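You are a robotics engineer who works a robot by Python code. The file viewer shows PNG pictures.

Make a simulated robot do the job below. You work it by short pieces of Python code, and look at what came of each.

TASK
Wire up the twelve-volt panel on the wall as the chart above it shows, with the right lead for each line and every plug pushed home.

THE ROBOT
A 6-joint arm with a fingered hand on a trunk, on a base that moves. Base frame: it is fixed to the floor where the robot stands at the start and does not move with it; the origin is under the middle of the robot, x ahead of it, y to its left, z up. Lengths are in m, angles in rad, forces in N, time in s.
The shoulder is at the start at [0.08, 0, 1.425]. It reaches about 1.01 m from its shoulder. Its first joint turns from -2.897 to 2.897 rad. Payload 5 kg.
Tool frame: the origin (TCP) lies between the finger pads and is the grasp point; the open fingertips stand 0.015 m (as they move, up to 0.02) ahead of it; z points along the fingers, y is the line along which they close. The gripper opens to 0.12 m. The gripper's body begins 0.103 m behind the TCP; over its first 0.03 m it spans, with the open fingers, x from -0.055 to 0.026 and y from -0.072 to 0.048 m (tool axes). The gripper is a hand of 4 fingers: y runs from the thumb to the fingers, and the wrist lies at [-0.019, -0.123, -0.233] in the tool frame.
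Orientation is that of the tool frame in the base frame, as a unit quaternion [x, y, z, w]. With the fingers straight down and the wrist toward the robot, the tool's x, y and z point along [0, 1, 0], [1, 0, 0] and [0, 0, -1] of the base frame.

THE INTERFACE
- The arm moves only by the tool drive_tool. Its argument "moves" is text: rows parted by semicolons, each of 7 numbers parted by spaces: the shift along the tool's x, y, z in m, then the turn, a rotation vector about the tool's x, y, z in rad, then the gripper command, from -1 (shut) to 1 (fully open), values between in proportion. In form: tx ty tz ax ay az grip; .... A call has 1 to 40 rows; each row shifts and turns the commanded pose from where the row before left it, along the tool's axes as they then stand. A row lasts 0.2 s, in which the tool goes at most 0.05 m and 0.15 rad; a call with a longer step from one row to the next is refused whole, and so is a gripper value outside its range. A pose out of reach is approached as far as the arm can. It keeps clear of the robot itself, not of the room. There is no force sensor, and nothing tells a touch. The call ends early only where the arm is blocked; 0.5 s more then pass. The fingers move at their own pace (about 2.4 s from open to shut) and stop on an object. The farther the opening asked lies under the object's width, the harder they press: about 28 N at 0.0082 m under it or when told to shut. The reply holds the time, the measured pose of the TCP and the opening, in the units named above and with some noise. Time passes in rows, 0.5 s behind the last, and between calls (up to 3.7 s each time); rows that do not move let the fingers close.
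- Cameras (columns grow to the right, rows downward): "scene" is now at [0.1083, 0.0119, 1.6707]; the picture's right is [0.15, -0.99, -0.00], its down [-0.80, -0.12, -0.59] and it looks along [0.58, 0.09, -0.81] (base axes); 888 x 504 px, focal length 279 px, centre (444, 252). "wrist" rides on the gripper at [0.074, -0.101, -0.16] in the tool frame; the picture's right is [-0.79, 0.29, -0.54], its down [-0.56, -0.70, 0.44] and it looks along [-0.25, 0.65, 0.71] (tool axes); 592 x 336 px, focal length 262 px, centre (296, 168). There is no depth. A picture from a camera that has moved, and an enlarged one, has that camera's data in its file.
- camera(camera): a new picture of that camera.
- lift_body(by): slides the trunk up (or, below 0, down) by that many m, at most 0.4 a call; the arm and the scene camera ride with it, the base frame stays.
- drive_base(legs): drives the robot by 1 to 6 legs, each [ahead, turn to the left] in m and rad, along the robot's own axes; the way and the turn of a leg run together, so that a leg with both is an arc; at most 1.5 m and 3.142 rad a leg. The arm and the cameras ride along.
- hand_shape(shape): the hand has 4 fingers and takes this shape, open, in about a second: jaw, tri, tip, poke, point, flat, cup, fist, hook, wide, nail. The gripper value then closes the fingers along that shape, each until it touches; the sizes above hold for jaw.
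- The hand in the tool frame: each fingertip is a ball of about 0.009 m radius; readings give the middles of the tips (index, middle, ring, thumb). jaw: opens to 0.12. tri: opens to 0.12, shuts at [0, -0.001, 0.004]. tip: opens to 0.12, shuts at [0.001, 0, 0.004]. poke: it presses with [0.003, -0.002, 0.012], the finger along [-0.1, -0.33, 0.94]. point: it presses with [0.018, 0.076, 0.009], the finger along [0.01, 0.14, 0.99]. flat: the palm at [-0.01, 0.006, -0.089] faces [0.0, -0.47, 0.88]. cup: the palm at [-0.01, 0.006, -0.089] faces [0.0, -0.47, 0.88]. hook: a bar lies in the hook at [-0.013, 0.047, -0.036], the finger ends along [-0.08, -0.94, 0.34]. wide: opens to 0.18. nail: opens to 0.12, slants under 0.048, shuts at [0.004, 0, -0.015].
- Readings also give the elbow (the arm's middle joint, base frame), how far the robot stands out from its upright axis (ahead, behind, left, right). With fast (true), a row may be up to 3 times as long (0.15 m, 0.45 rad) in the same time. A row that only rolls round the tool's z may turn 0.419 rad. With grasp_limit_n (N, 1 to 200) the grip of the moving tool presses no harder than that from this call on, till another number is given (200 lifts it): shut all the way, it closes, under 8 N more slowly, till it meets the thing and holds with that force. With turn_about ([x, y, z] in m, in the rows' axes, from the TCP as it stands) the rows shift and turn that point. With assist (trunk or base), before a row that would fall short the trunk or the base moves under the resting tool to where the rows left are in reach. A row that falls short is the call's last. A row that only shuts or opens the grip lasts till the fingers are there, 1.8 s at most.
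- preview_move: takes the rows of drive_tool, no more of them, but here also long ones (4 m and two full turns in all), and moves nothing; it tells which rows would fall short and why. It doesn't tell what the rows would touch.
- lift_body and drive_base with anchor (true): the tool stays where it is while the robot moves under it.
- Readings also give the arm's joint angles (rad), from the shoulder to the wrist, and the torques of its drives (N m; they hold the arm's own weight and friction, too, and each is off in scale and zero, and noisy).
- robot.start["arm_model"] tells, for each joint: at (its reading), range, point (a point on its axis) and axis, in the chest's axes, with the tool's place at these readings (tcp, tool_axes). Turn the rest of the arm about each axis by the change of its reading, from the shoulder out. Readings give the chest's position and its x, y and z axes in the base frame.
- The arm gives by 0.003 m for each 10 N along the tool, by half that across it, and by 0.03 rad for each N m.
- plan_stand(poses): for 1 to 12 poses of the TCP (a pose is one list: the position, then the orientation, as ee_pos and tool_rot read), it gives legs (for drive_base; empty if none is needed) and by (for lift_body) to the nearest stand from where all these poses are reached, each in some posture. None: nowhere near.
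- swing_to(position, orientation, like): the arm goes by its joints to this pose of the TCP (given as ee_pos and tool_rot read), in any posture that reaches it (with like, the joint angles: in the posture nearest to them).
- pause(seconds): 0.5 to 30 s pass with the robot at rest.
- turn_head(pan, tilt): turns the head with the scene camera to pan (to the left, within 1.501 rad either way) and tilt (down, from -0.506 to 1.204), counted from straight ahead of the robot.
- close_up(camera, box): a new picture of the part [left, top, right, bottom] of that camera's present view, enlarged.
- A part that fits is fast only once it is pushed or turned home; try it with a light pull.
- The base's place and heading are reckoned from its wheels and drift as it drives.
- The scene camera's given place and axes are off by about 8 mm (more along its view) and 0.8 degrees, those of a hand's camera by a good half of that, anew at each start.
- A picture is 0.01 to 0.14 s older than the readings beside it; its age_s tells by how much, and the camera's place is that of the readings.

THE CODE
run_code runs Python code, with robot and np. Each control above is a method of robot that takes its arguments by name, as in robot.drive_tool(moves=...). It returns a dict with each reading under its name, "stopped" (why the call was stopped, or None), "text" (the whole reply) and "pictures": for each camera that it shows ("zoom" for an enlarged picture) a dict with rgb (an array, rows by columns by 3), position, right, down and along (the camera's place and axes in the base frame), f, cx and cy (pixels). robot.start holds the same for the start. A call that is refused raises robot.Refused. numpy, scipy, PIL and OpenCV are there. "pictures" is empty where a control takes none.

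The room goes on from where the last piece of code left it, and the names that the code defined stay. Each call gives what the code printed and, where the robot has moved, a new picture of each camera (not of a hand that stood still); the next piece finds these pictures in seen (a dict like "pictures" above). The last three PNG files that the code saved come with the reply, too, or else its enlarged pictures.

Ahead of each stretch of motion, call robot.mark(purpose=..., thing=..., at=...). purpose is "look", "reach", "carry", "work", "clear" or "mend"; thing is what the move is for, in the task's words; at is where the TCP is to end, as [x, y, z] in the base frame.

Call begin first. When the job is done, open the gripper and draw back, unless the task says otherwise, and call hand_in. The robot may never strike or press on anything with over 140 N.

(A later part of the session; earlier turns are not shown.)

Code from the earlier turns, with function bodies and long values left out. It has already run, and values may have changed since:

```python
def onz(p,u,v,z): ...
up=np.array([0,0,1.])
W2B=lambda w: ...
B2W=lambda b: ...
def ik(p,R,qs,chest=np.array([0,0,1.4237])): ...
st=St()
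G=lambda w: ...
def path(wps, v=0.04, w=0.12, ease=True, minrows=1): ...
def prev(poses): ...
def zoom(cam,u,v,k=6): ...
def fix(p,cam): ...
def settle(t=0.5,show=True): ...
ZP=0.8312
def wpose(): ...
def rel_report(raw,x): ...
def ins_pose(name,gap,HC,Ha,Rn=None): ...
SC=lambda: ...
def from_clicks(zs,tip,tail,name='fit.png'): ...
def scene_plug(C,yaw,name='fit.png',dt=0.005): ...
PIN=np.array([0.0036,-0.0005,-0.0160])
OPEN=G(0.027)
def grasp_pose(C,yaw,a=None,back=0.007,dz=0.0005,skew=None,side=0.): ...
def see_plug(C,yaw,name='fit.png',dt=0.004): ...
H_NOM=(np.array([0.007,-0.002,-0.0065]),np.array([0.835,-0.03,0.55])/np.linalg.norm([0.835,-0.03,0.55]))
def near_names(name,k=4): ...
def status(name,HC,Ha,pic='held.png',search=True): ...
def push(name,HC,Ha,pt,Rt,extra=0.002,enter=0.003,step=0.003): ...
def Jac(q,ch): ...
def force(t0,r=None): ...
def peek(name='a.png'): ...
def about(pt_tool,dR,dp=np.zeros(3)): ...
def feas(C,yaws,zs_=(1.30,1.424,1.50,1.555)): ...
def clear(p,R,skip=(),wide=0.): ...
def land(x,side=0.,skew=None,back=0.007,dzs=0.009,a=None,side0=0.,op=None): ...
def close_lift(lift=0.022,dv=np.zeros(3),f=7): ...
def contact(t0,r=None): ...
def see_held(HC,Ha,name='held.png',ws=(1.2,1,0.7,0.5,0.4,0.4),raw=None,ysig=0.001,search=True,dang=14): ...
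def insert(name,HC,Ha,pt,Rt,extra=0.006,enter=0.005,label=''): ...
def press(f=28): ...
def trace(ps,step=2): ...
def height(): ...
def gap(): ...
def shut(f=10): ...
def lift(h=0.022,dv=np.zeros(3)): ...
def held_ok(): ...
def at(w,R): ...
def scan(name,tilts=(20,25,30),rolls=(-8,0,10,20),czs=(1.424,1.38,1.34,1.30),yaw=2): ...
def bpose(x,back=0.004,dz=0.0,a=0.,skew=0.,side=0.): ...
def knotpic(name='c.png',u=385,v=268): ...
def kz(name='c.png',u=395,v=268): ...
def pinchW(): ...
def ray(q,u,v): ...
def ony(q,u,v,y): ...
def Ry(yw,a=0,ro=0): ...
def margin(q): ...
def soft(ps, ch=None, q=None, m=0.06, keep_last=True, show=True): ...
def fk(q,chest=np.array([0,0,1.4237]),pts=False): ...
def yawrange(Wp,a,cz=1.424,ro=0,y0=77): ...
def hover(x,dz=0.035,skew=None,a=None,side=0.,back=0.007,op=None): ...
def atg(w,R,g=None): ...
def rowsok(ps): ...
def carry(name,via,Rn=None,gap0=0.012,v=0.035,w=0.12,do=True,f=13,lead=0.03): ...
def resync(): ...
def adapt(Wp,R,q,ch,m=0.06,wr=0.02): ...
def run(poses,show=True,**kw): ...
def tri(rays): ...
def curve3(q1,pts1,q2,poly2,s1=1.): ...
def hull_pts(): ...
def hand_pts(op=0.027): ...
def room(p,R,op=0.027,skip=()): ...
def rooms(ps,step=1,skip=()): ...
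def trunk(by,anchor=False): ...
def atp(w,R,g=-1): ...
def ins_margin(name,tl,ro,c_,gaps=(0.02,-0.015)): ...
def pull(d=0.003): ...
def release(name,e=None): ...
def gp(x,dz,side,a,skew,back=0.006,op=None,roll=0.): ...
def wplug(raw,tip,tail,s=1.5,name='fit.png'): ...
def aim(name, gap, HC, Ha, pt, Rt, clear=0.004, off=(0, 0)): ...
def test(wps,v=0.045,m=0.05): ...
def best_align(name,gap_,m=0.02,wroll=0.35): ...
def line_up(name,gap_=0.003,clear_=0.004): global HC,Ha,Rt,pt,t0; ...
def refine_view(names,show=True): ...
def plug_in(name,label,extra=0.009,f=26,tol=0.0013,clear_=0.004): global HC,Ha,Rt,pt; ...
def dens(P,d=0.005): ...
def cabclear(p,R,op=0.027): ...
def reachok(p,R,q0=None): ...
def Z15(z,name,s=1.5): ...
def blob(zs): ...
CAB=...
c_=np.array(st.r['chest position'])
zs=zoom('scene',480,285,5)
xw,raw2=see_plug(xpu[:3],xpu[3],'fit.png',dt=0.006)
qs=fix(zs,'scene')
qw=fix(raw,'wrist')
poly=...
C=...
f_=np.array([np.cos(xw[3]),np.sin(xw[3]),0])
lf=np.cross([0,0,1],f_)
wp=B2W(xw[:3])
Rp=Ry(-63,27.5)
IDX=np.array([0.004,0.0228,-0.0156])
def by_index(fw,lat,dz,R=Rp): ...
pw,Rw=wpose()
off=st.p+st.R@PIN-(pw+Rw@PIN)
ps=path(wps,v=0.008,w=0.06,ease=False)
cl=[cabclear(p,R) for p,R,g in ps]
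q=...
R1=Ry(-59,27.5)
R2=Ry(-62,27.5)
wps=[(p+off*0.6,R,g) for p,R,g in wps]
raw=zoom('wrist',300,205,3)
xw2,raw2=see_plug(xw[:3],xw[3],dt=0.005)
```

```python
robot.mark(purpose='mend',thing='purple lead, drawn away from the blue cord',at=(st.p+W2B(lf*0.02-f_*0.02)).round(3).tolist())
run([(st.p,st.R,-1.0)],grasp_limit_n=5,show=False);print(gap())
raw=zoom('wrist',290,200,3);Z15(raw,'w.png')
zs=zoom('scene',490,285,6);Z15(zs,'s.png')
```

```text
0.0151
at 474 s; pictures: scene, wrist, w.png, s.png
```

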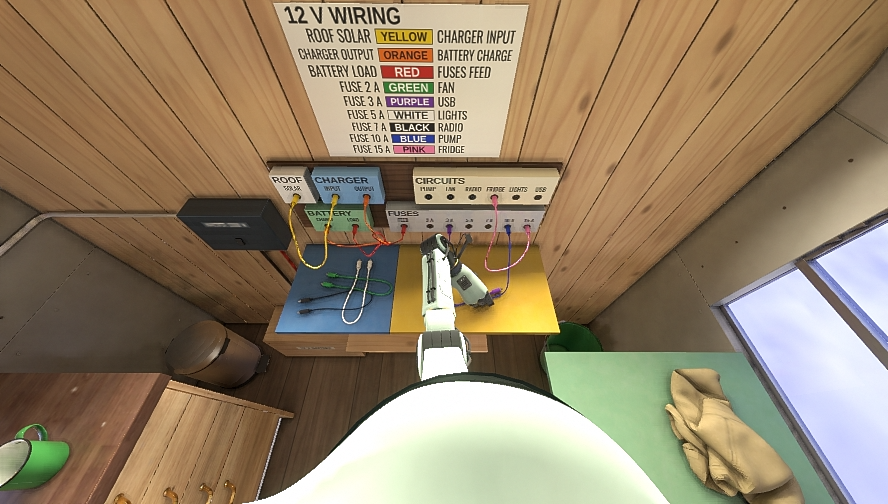

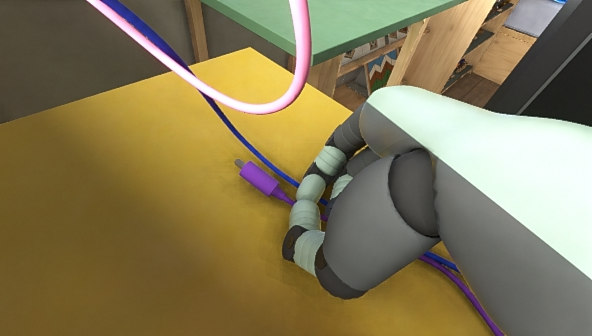

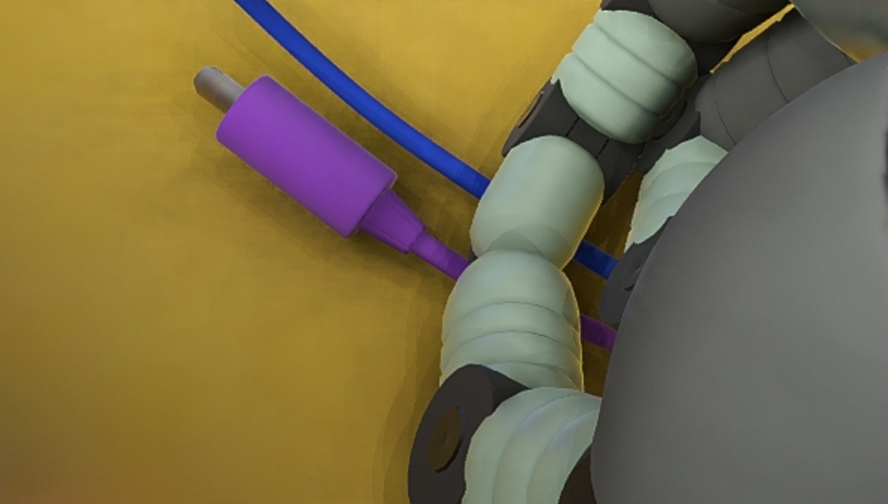

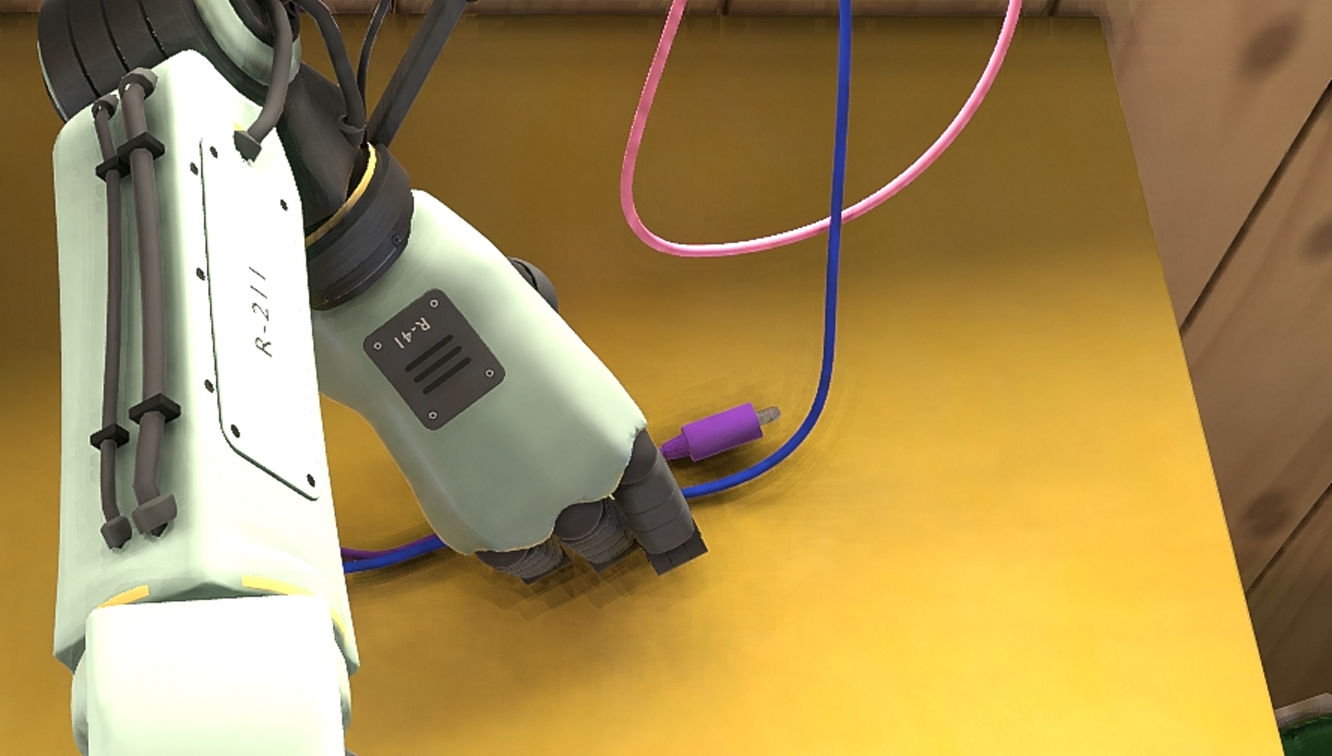

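```python
w0=pinchW()
ps=path([atg(w0+[0,0,0.011],st.R,-1),atg(w0+lf*0.018-f_*0.008+[0,0,0.013],Ry(-58,28),-1)],v=0.006,w=0.06,ease=False);rooms(ps)
run(ps);print(gap())
raw=zoom('wrist',290,200,3);Z15(raw,'w.png')
zs=zoom('scene',490,285,6);Z15(zs,'s.png')
```

```text
clearances (mm,row) {}
t 475.4 W [ 0.5847 -0.1315  0.825 ] err mm [ 1.9  1.6 -0.2] rot err [-0.0012  0.0052 -0.0017] open 0.002 q [-0.25  0.44  0.    1.05 -0.69 -1.9   2.76] chestz 1.4376
0.0161
at 475 s; pictures: scene, wrist, w.png, s.png
```

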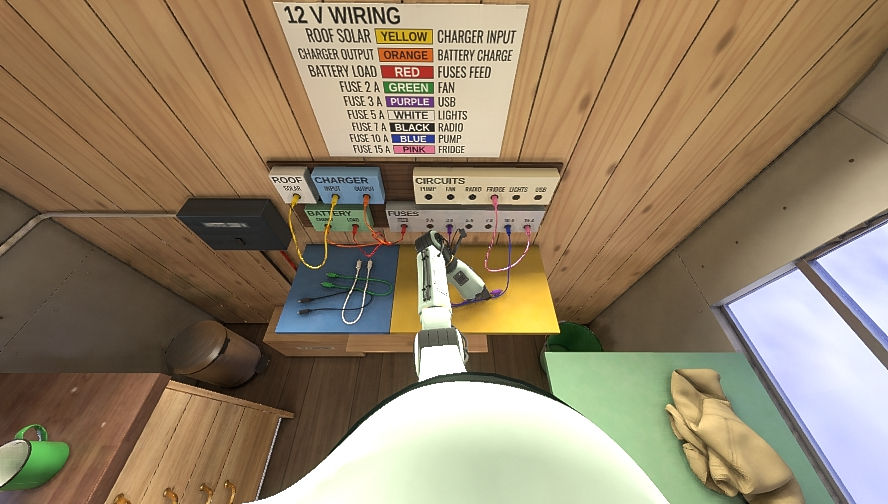

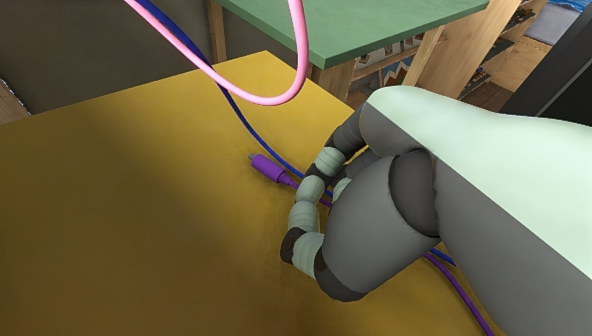

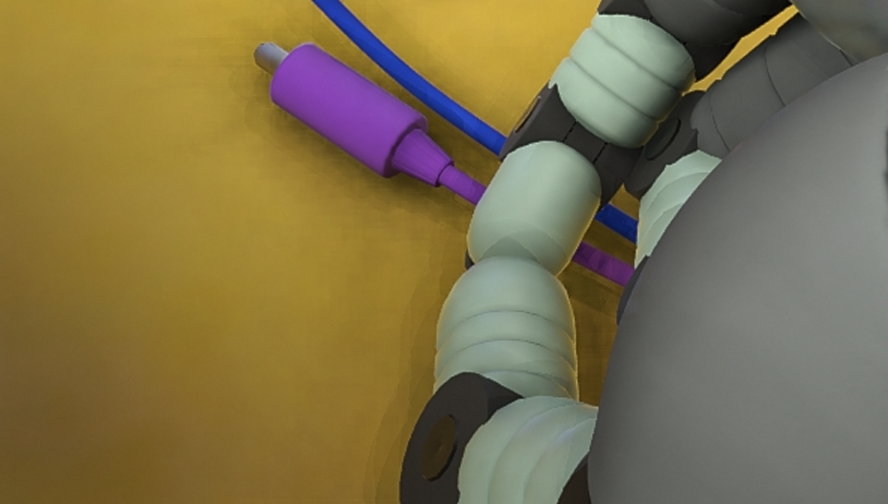

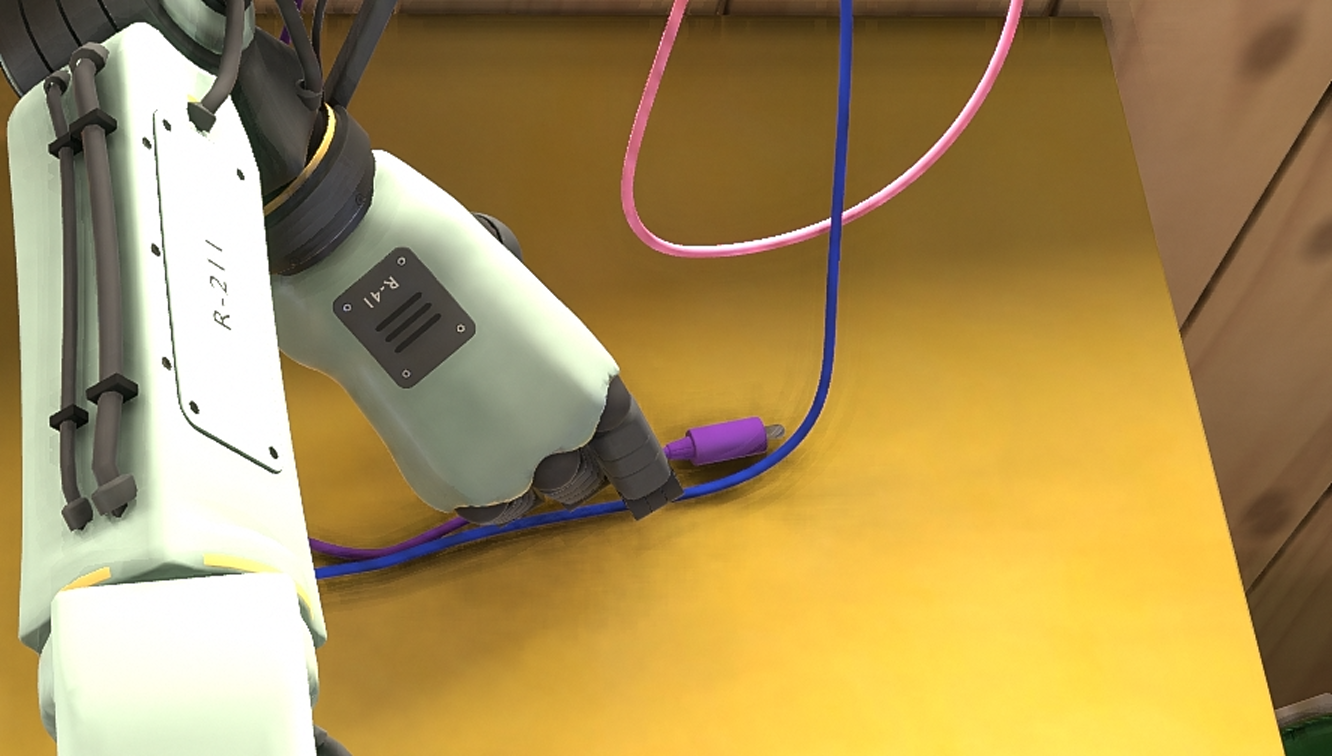

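```python
xw=wplug(raw,(256,48),(447,175));xs_=from_clicks(zs,(785/1.5,431/1.5),(668/1.5,452/1.5),None)
f_=np.array([np.cos(xw[3]),np.sin(xw[3]),0]);lf=np.cross([0,0,1],f_);wp=B2W(xw[:3])
qs=fix(zs,'scene');qw=fix(raw,'wrist')
def rel(w): return (np.array([(w-wp)@f_,(w-wp)@lf])*1000).round(1).tolist()
for u,v in [(330,10),(375,55),(430,98),(500,148),(615,220)]:
    print('wrist',[rel(B2W(onz(qw,u/1.5,v/1.5,z))) for z in (0.8235,0.828,0.835)])
for u,v in [(790,448),(750,475),(690,493),(600,510),(500,530)]:
    print('scene',[rel(B2W(onz(qs,u/1.5,v/1.5,z))+(wp-B2W(xs_[:3]))) for z in (0.8235,0.828,0.835)])
print(st.r['fingertips'])
```

```text
W [ 0.5671 -0.1832  0.8281] yaw -78.2 pit -0.0 n [(89, 18)] med 0.13 sd [0.1 0.1 0. ] [0.3 0.1] dr -0.18
W [ 0.5662 -0.1829  0.8281] yaw -77.8 pit -0.0 n [(57, 15)] med 0.18 sd [0.2 0.3 0. ] [1.  0.1] dr 0.07
wrist [[23.5, -21.4], [20.6, -17.9], [15.9, -12.5]]
wrist [[8.2, -17.8], [5.7, -14.4], [1.7, -9.1]]
wrist [[-7.3, -16.2], [-9.5, -12.8], [-12.9, -7.6]]
wrist [[-25.4, -15.2], [-27.1, -11.8], [-29.7, -6.6]]
wrist [[-51.6, -15.6], [-52.7, -12.2], [-54.3, -7.0]]
scene [[24.7, -5.4], [23.1, -7.5], [20.7, -10.7]]
scene [[6.1, -13.2], [4.6, -15.3], [2.3, -18.4]]
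scene [[-18.5, -15.9], [-19.9, -17.9], [-22.0, -21.0]]
scene [[-53.8, -15.8], [-55.0, -17.8], [-56.8, -21.0]]
scene [[-92.8, -16.2], [-93.7, -18.2], [-95.2, -21.4]]
[[0.005, 0.0137, -0.0162], [-0.0107, -0.0031, -0.0672], [-0.0329, -0.0056, -0.0765], [0.0024, -0.0024, -0.0179]]
at 475 s; pictures: fit.png
```

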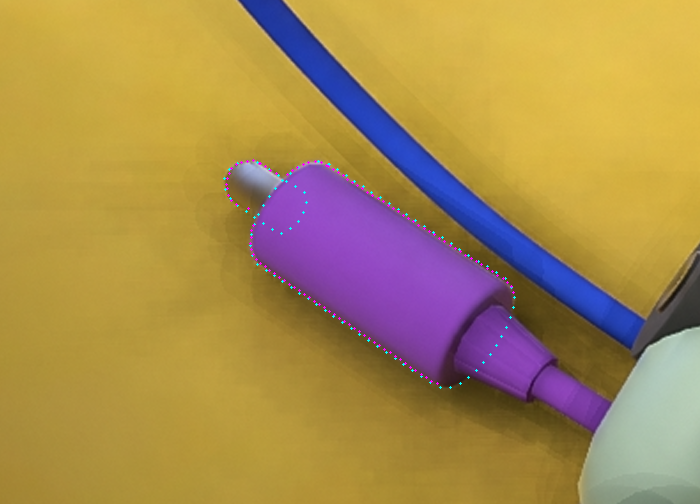

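```python
R2=Ry(-62,27.5)
def by_index(fw,lat,dz,R=R2,op=0.027):
    w=wp+f_*fw+lf*lat;p=W2B(w)-R@(IDX+[0,(op-0.027)/2,0]);p[2]=ZP+dz-(R@PIN)[2];return (p+off*0.6,R,G(op))
robot.mark(purpose='mend',thing='blue cord, slid away from the purple plug',at=by_index(-0.022,-0.041,0.005,op=0.042)[0].round(3).tolist())
run(path([by_index(-0.022,-0.0165,0.016,op=0.042)],v=0.008,w=0.06,ease=False,minrows=4),show=False);print(st.r['fingertips'])
pw,Rw=wpose();tip=B2W(pw+Rw@np.array(st.r['fingertips'][0]));print('index',rel(tip),tip[2])
raw=zoom('wrist',290,200,3);Z15(raw,'w.png')
```

```text
[[0.0033, 0.0258, -0.0154], [-0.012, -0.0045, -0.056], [-0.0331, -0.0084, -0.0661], [0.0032, -0.0267, -0.0153]]
index [-24.0, -10.7] 0.8441522437682092
at 477 s; pictures: scene, wrist, w.png
```

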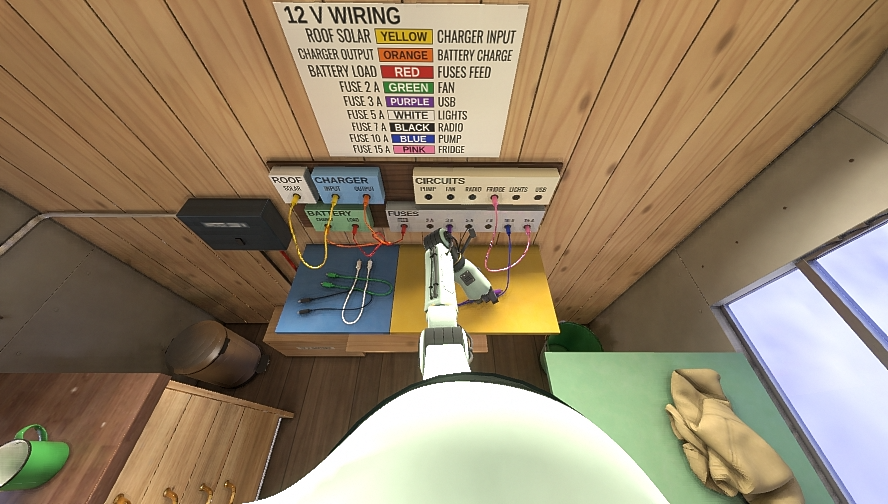

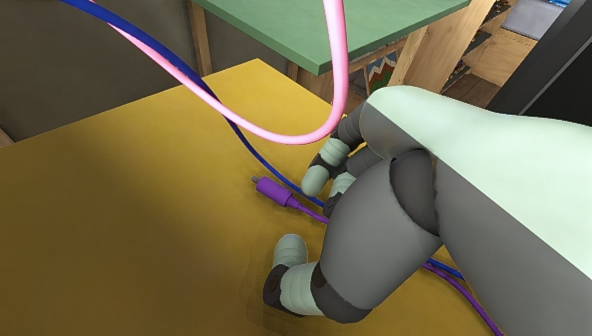

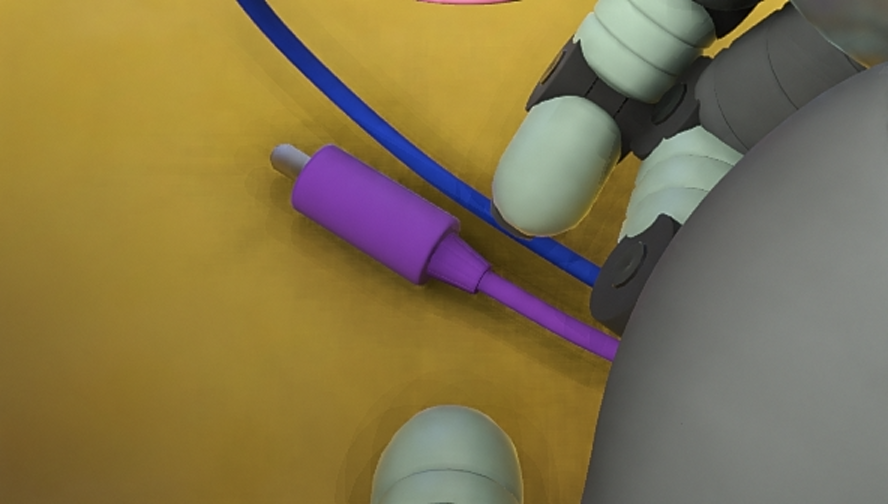

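```python
run(path([by_index(-0.022,-0.0175,0.0048,op=0.042)],v=0.004,w=0.06,ease=False),show=False);print(st.r['fingertips']);h=height()
pw,Rw=wpose();tip=B2W(pw+Rw@np.array(st.r['fingertips'][0]));print('index',rel(tip),tip[2])
raw=zoom('wrist',290,200,3);Z15(raw,'w0.png')
if -19.5<rel(tip)[1]<-12.5:
    run(path([by_index(-0.020,-0.044,0.0048,op=0.042)],v=0.007,w=0.06,ease=False),show=False);h=height()
    raw=zoom('wrist',290,200,3);Z15(raw,'w.png')
```

```text
[[0.003, 0.0296, -0.0146], [-0.012, -0.0045, -0.056], [-0.0331, -0.0084, -0.0661], [0.0037, -0.0305, -0.0161]]
pinch height over plug axis 5.1 [-3.42, 21.18, -1.26, 10.26, -0.93, -0.81, -0.36]
index [-23.1, -17.1] 0.8316906362208276
pinch height over plug axis 5.6 [-2.99, 20.24, -1.13, 9.73, -1.38, -0.85, -0.26]
at 479 s; pictures: scene, wrist, w0.png, w.png
```

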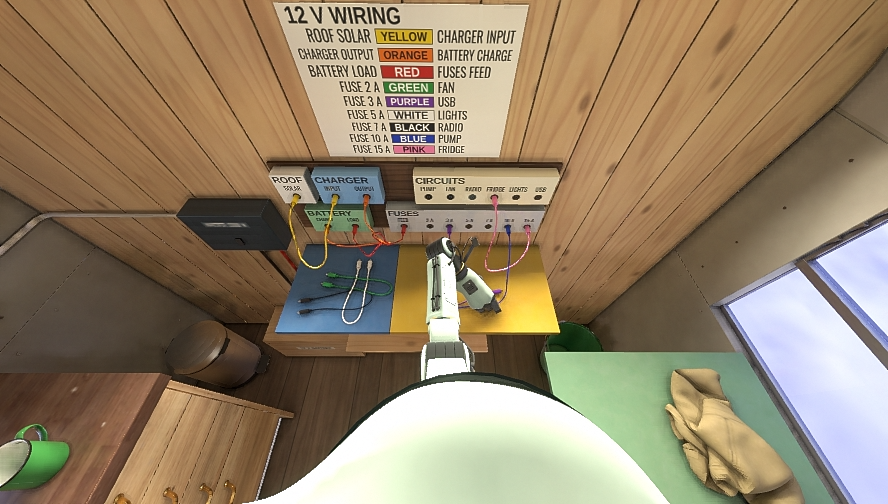

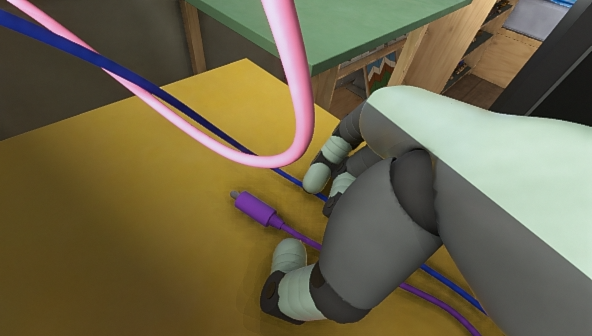

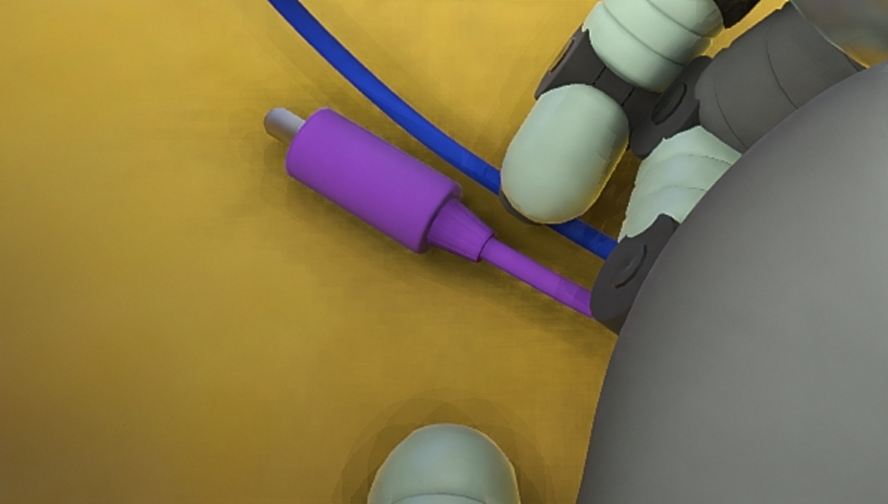

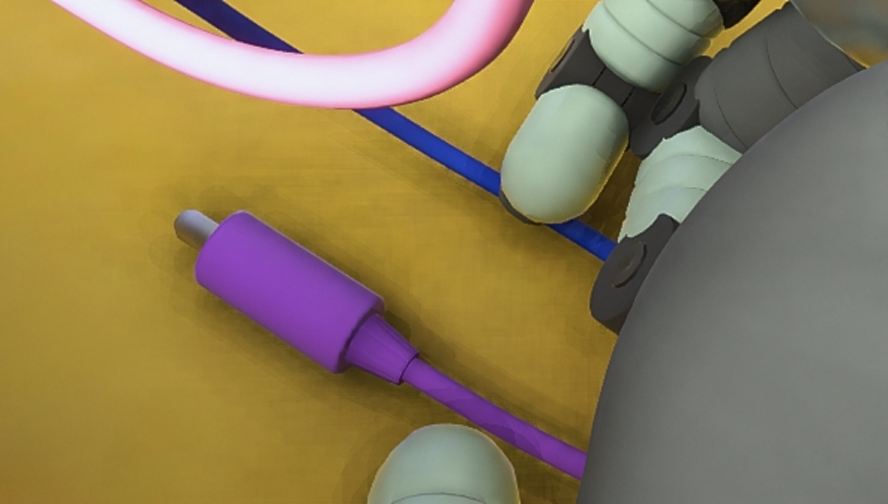

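```python
robot.mark(purpose='reach',thing='second plug of the purple lead',at=by_index(0.0,-0.0225,0.0)[0].round(3).tolist())
run(path([by_index(-0.02,-0.043,0.010,op=0.042),by_index(-0.008,-0.027,0.009,op=0.031),by_index(0.0,-0.0222,0.005),by_index(0.0,-0.0222,0.0)],v=0.005,w=0.06,ease=False),show=False);print(st.r['fingertips']);h=height()
raw=zoom('wrist',290,200,3);Z15(raw,'w.png')
xw2,raw2=see_plug(xw[:3],xw[3],dt=0.005);rel_report(raw2,xw2)
```

```text
[[0.0041, 0.0219, -0.0154], [-0.012, -0.0045, -0.056], [-0.0324, -0.0095, -0.0653], [0.0038, -0.0245, -0.0167]]
pinch height over plug axis 2.3 [-2.78, 21.09, -0.94, 8.84, -0.81, -0.66, -0.28]
W [ 0.5665 -0.1846  0.8281] yaw -78.4 pit -0.0 n [(93, 20)] med 0.11 sd [0.1 0.1 0. ] [0.3 0.1] dr -0.13
tip 0 fwd/left/up mm [ -0.6 -20.6   1.9]
tip 3 fwd/left/up mm [-14.4  23.8   3. ]
at 481 s; pictures: scene, wrist, w.png, fit.png
```

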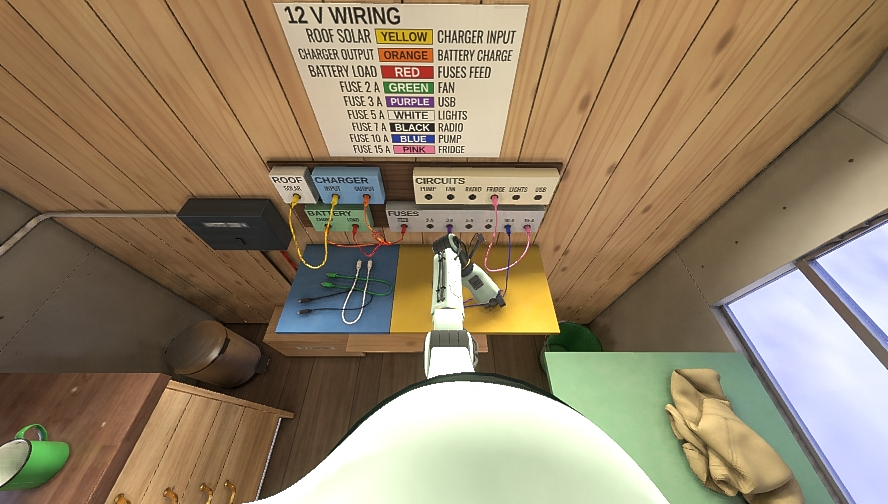

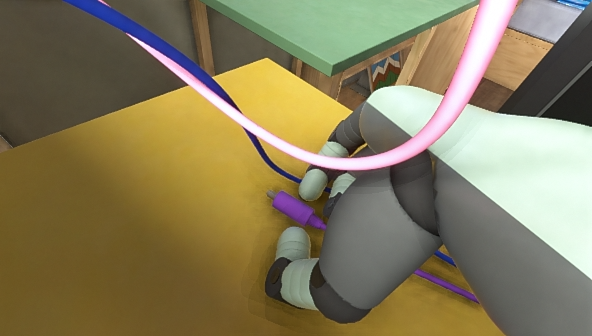

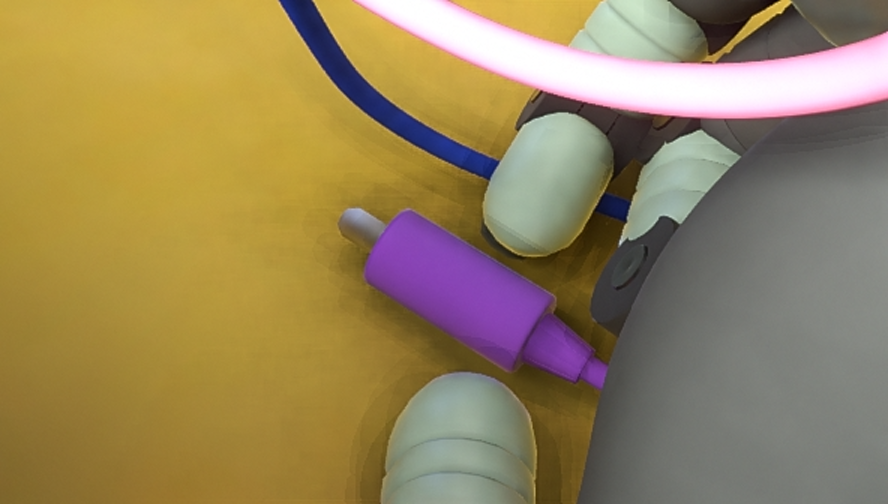

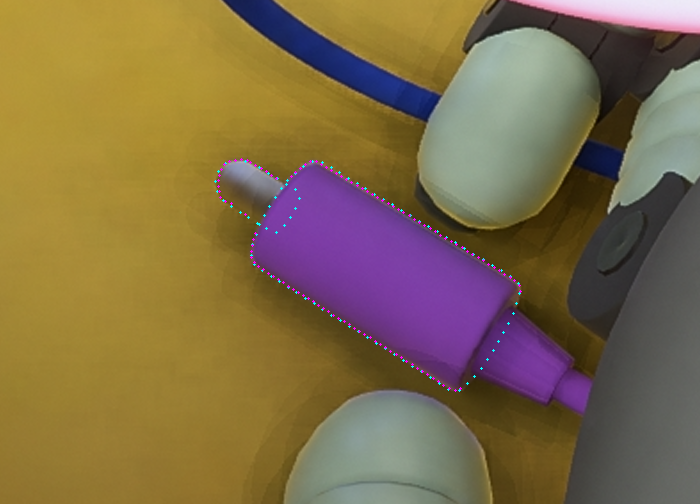

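```python
run([(st.p+W2B(f_*0.002-lf*0.0004)+up*0.0008,st.R,OPEN),(st.p+W2B(f_*0.004-lf*0.0008),st.R,OPEN)],show=False)
h=height();ok=shut(10);print(ok)
HC,Ha=see_held(H_NOM[0],np.array([np.cos(0.48),0,np.sin(0.48)]),'held.png')
print('line z at pinch x %.1f'%((HC[2]-(HC[0]-0.0036)*Ha[2]/Ha[0])*1000))
```

```text
pinch height over plug axis 3.4 [-1.39, 18.55, -1.62, 8.53, -1.11, -0.66, -0.34]
shut 0.9 s, tips apart 31.8
True
W [ 0.5693 -0.1835  0.8291] yaw -76.4 pit -0.6 n [(52, 21)] med 0.29 sd [0.3 0.4 0.8] [0.8 1.2] dr -0.14
HC [  5.9  -1.8 -12. ] tilt 28.2 skew 14.1 pin [25.8  3.9 -1.3] ym -2.2 s -3.5 cam clear 37
line z at pinch x -13.2
at 483 s; pictures: scene, wrist, held.png
```

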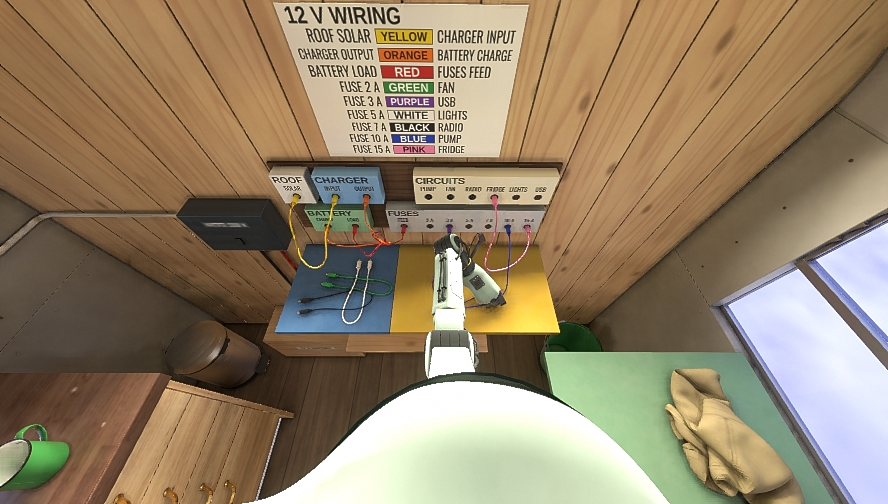

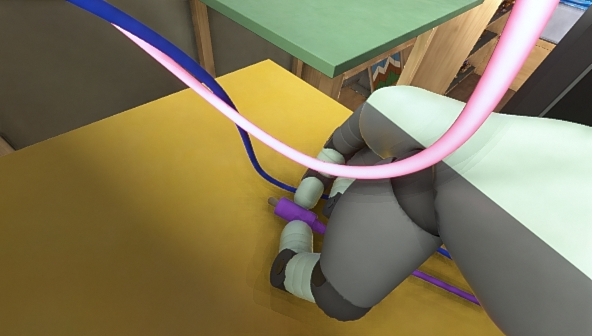

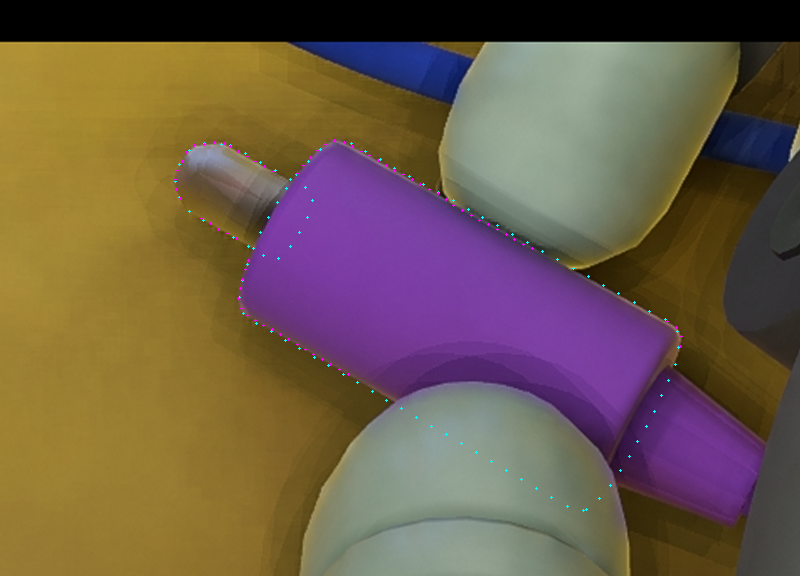

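```python
run([(st.p+up*0.0005*j,st.R,-1.0) for j in(1,2,3)],show=False);print(gap())
HC,Ha=see_held(HC,Ha,'held.png')
print('line z at pinch x %.1f'%((HC[2]-(HC[0]-0.0036)*Ha[2]/Ha[0])*1000))
zs=zoom('scene',480,265,4);Z15(zs,'s.png')
```

```text
0.0259
W [ 0.5702 -0.1828  0.8288] yaw -65.4 pit -0.8 n [(46, 25)] med 0.22 sd [0.3 0.3 0.6] [0.8 1.3] dr -0.13
HC [  5.7  -3.2 -11.5] tilt 28.5 skew 3.2 pin [26.1 -1.9 -0.5] ym -3.1 s -3.8 cam clear 19
line z at pinch x -12.7
at 484 s; pictures: scene, wrist, held.png, s.png
```

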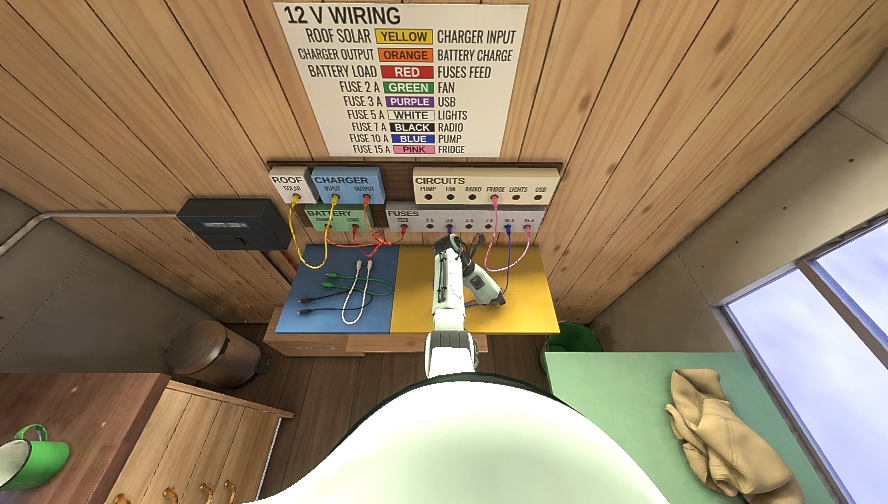

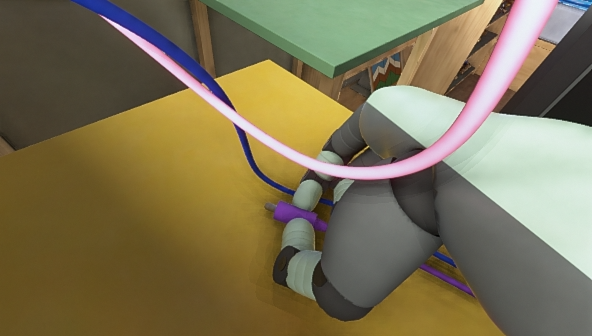

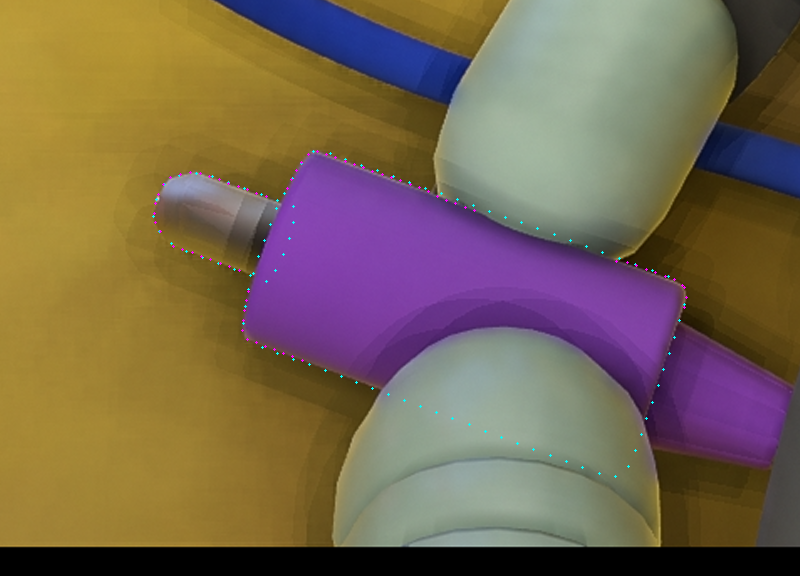

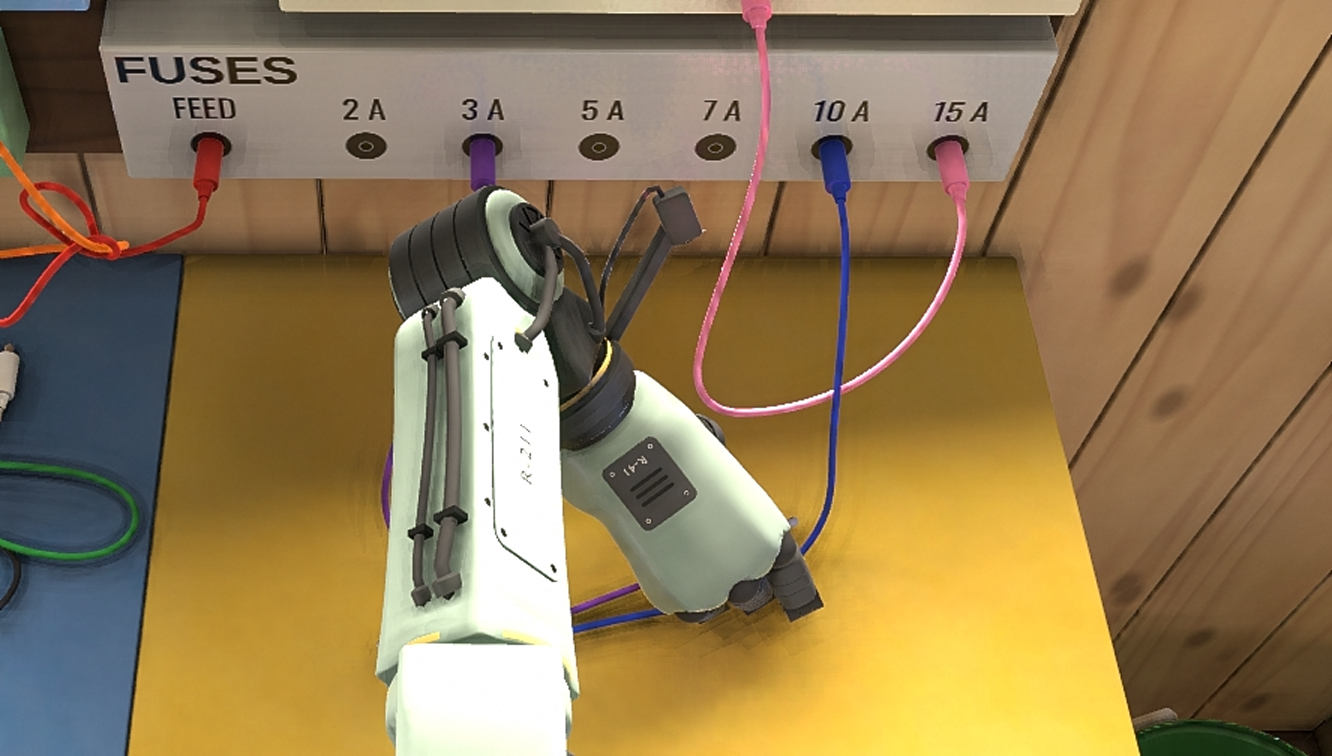

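```python
CAB['bluestr']=dens([(0.686,-0.212,0.986),(0.65,-0.211,0.975),(0.60,-0.207,0.92),(0.565,-0.205,0.865),(0.545,-0.2,0.83)])
CAB['pinkbot']=dens([(0.605,-0.135,0.95),(0.605,-0.165,0.895),(0.615,-0.235,0.91),(0.64,-0.272,0.955),(0.686,-0.275,0.985)])
CAB['pinkleg']=dens([(0.686,-0.148,1.116),(0.63,-0.147,1.08),(0.608,-0.14,1.0),(0.605,-0.135,0.95)])
w0=pinchW()
via=[atg(w0+[-0.003,0.008,0.018],Ry(-58,28)),atg((0.545,-0.158,0.875),Ry(-42,28)),atg((0.52,-0.17,0.95),Ry(-22,28)),atg((0.525,-0.22,1.05),Ry(-8,28)),atg((0.59,-0.265,1.115),Ry(2,28))]
ps=carry('USB',via,Rn=Ry(0,28),gap0=0.014,lead=0.02,v=0.028,do=False)
rooms(ps);cl=[cabclear(p,R,0.008) for p,R,g in ps];print({k:min(c[k] for c in cl) for k in cl[0]})
p,R=ins_pose('USB',-0.012,HC,Ha,Ry(0,28));print(room(p,R,0.008),ins_margin('USB',22,0,c_))
robot.mark(purpose='carry',thing='second plug of the purple lead to USB',at=ps[-1][0].round(3).tolist())
run(ps,grasp_limit_n=14);settle(0.5,False);print(gap())
HC,Ha,pt,Rt=status('USB',HC,Ha)
zs=zoom('scene',480,265,3);Z15(zs,'s.png')
```

```text
lean [0, 0, 0, 0, 0, 0, 0, 0, 0, 0, 0, 0, 0, 0, 0, 0, 0, 0, 0, 0] max dq [0.06 0.07 0.   0.15 0.05 0.03 0.15] end q [ 0.16  0.48  0.    1.84 -0.44 -1.63  1.19]
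clearances (mm,row) {}
{'pinkleg': 23, 'pinkbot': 12, 'purleg': 19, 'bluestr': 7, 'tab': 8}
{'circuits': 5} 0.26
t 488.9 W [ 0.688  -0.2783  1.1028] err mm [ 0.5  0.2 -0.1] rot err [-0.0012  0.0055 -0.0053] open 0.005 q [ 0.15  0.48  0.    1.84 -0.45 -1.64  1.19] chestz 1.4376
0.026799999999999997
sockets [('USB', np.float64(0.4)), ('LIGHTS', np.float64(-0.3))] shift [-0.9 -0.  -0.4] vs cmd [-1.4 -0.2 -0.1]
W [ 0.6871 -0.2759  1.1138] yaw 4.1 pit 2.6 n [(46, 25)] med 0.30 sd [0.2 0.5 0.8] [0.9 1.3] dr -0.20
HC [ 5.1 -2.8 -9.2] tilt 25.7 skew -1.1 pin [26.1 -3.3  0.9] ym -2.7 s -4.4 cam clear 5
PIN vs USB fwd/left/up mm [-14.7   1.2  -1.4] yaw 4.1 pitch 2.5
at 489 s; pictures: scene, wrist, held.png, s.png
```

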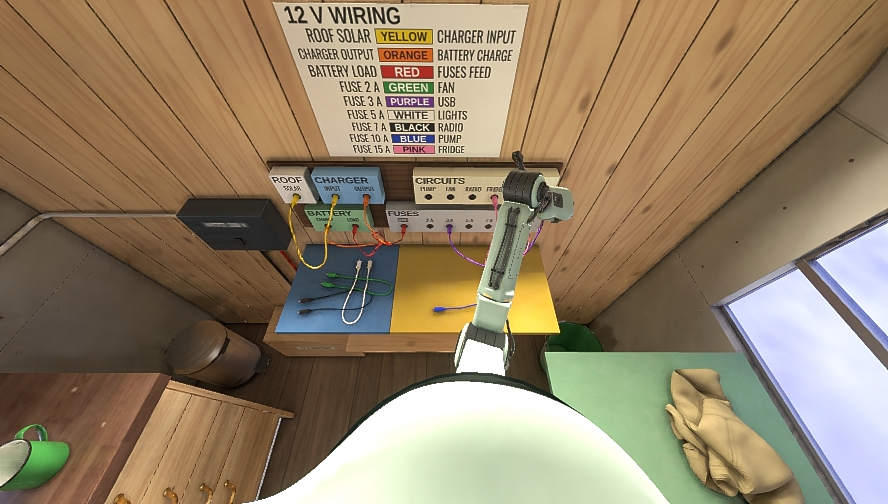

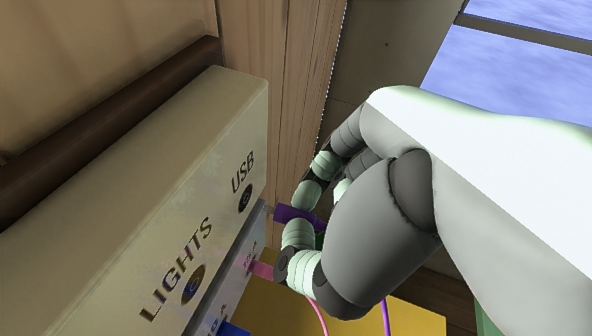

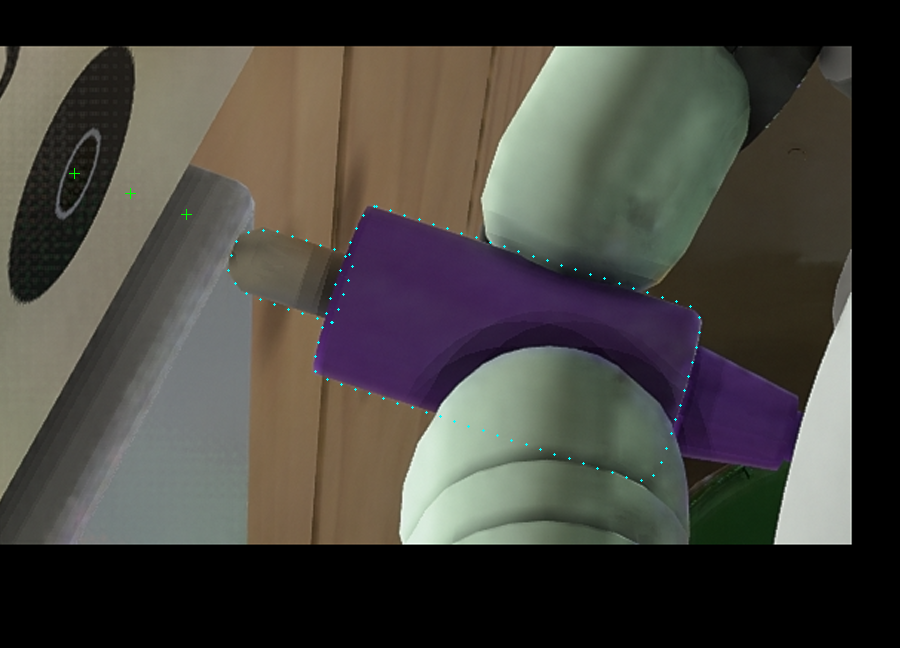

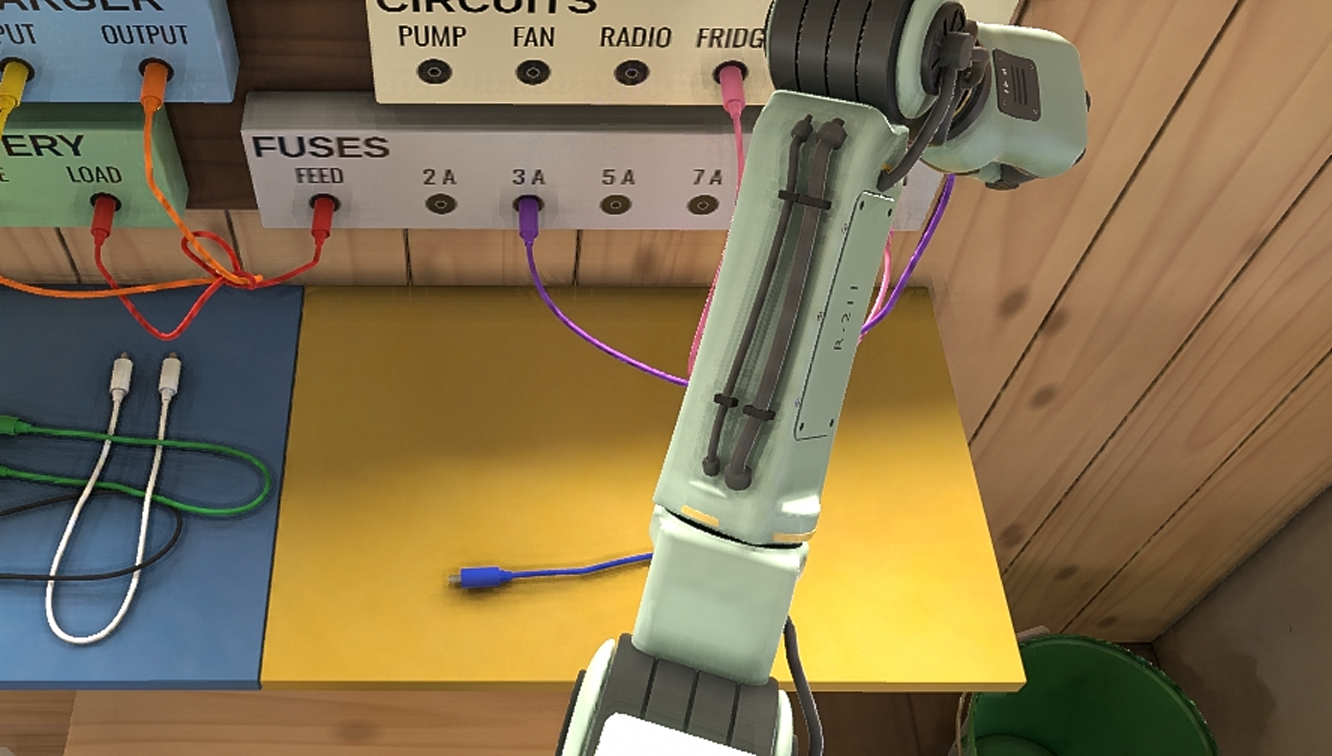

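```python
ok=plug_in('USB','purple');print(ok)
```

```text
left over misalignment 0.0 deg
sockets [('LIGHTS', np.float64(-2.5))] shift [-2.7  0.5  0.6] vs cmd [-0.9  0.5  0.4]
W [ 0.7011 -0.2753  1.1158] yaw 0.6 pit 0.4 n [(47, 26)] med 0.36 sd [0.2 0.5 0.8] [0.9 1.3] dr -0.19
HC [ 5.1 -2.8 -9.2] tilt 25.4 skew -1.4 pin [26.2 -3.3  0.8] ym -2.7 s -4.3 cam clear 4
PIN vs USB fwd/left/up mm [-2.5  0.9  0.7] yaw 0.6 pitch 0.3
entered [4.1 2.9 0.7] [-1.4  1.4  0.8]
W [ 0.7054 -0.2764  1.1156] yaw -3.1 pit -7.0 n [(45, 22)] med 0.41 sd [0.1 0.4 0.7] [1.  1.5] dr -0.14
HC [ 4.3 -1.9 -9.2] tilt 32.8 skew 2.1 pin [23.9 -1.1  3.4] ym -2.4 s -4.2 cam clear 30
pin now [ 1.6 -1.7 -2.5] angle 7.7
pressed [14.1  2.2  2.8] [-4.6 -0.6  1.2] [0.0047, 0.0111, -0.014] [-0.0006, -0.0143, -0.0166]
True
at 494 s; pictures: scene, wrist, held.png, b.png, a.png
```

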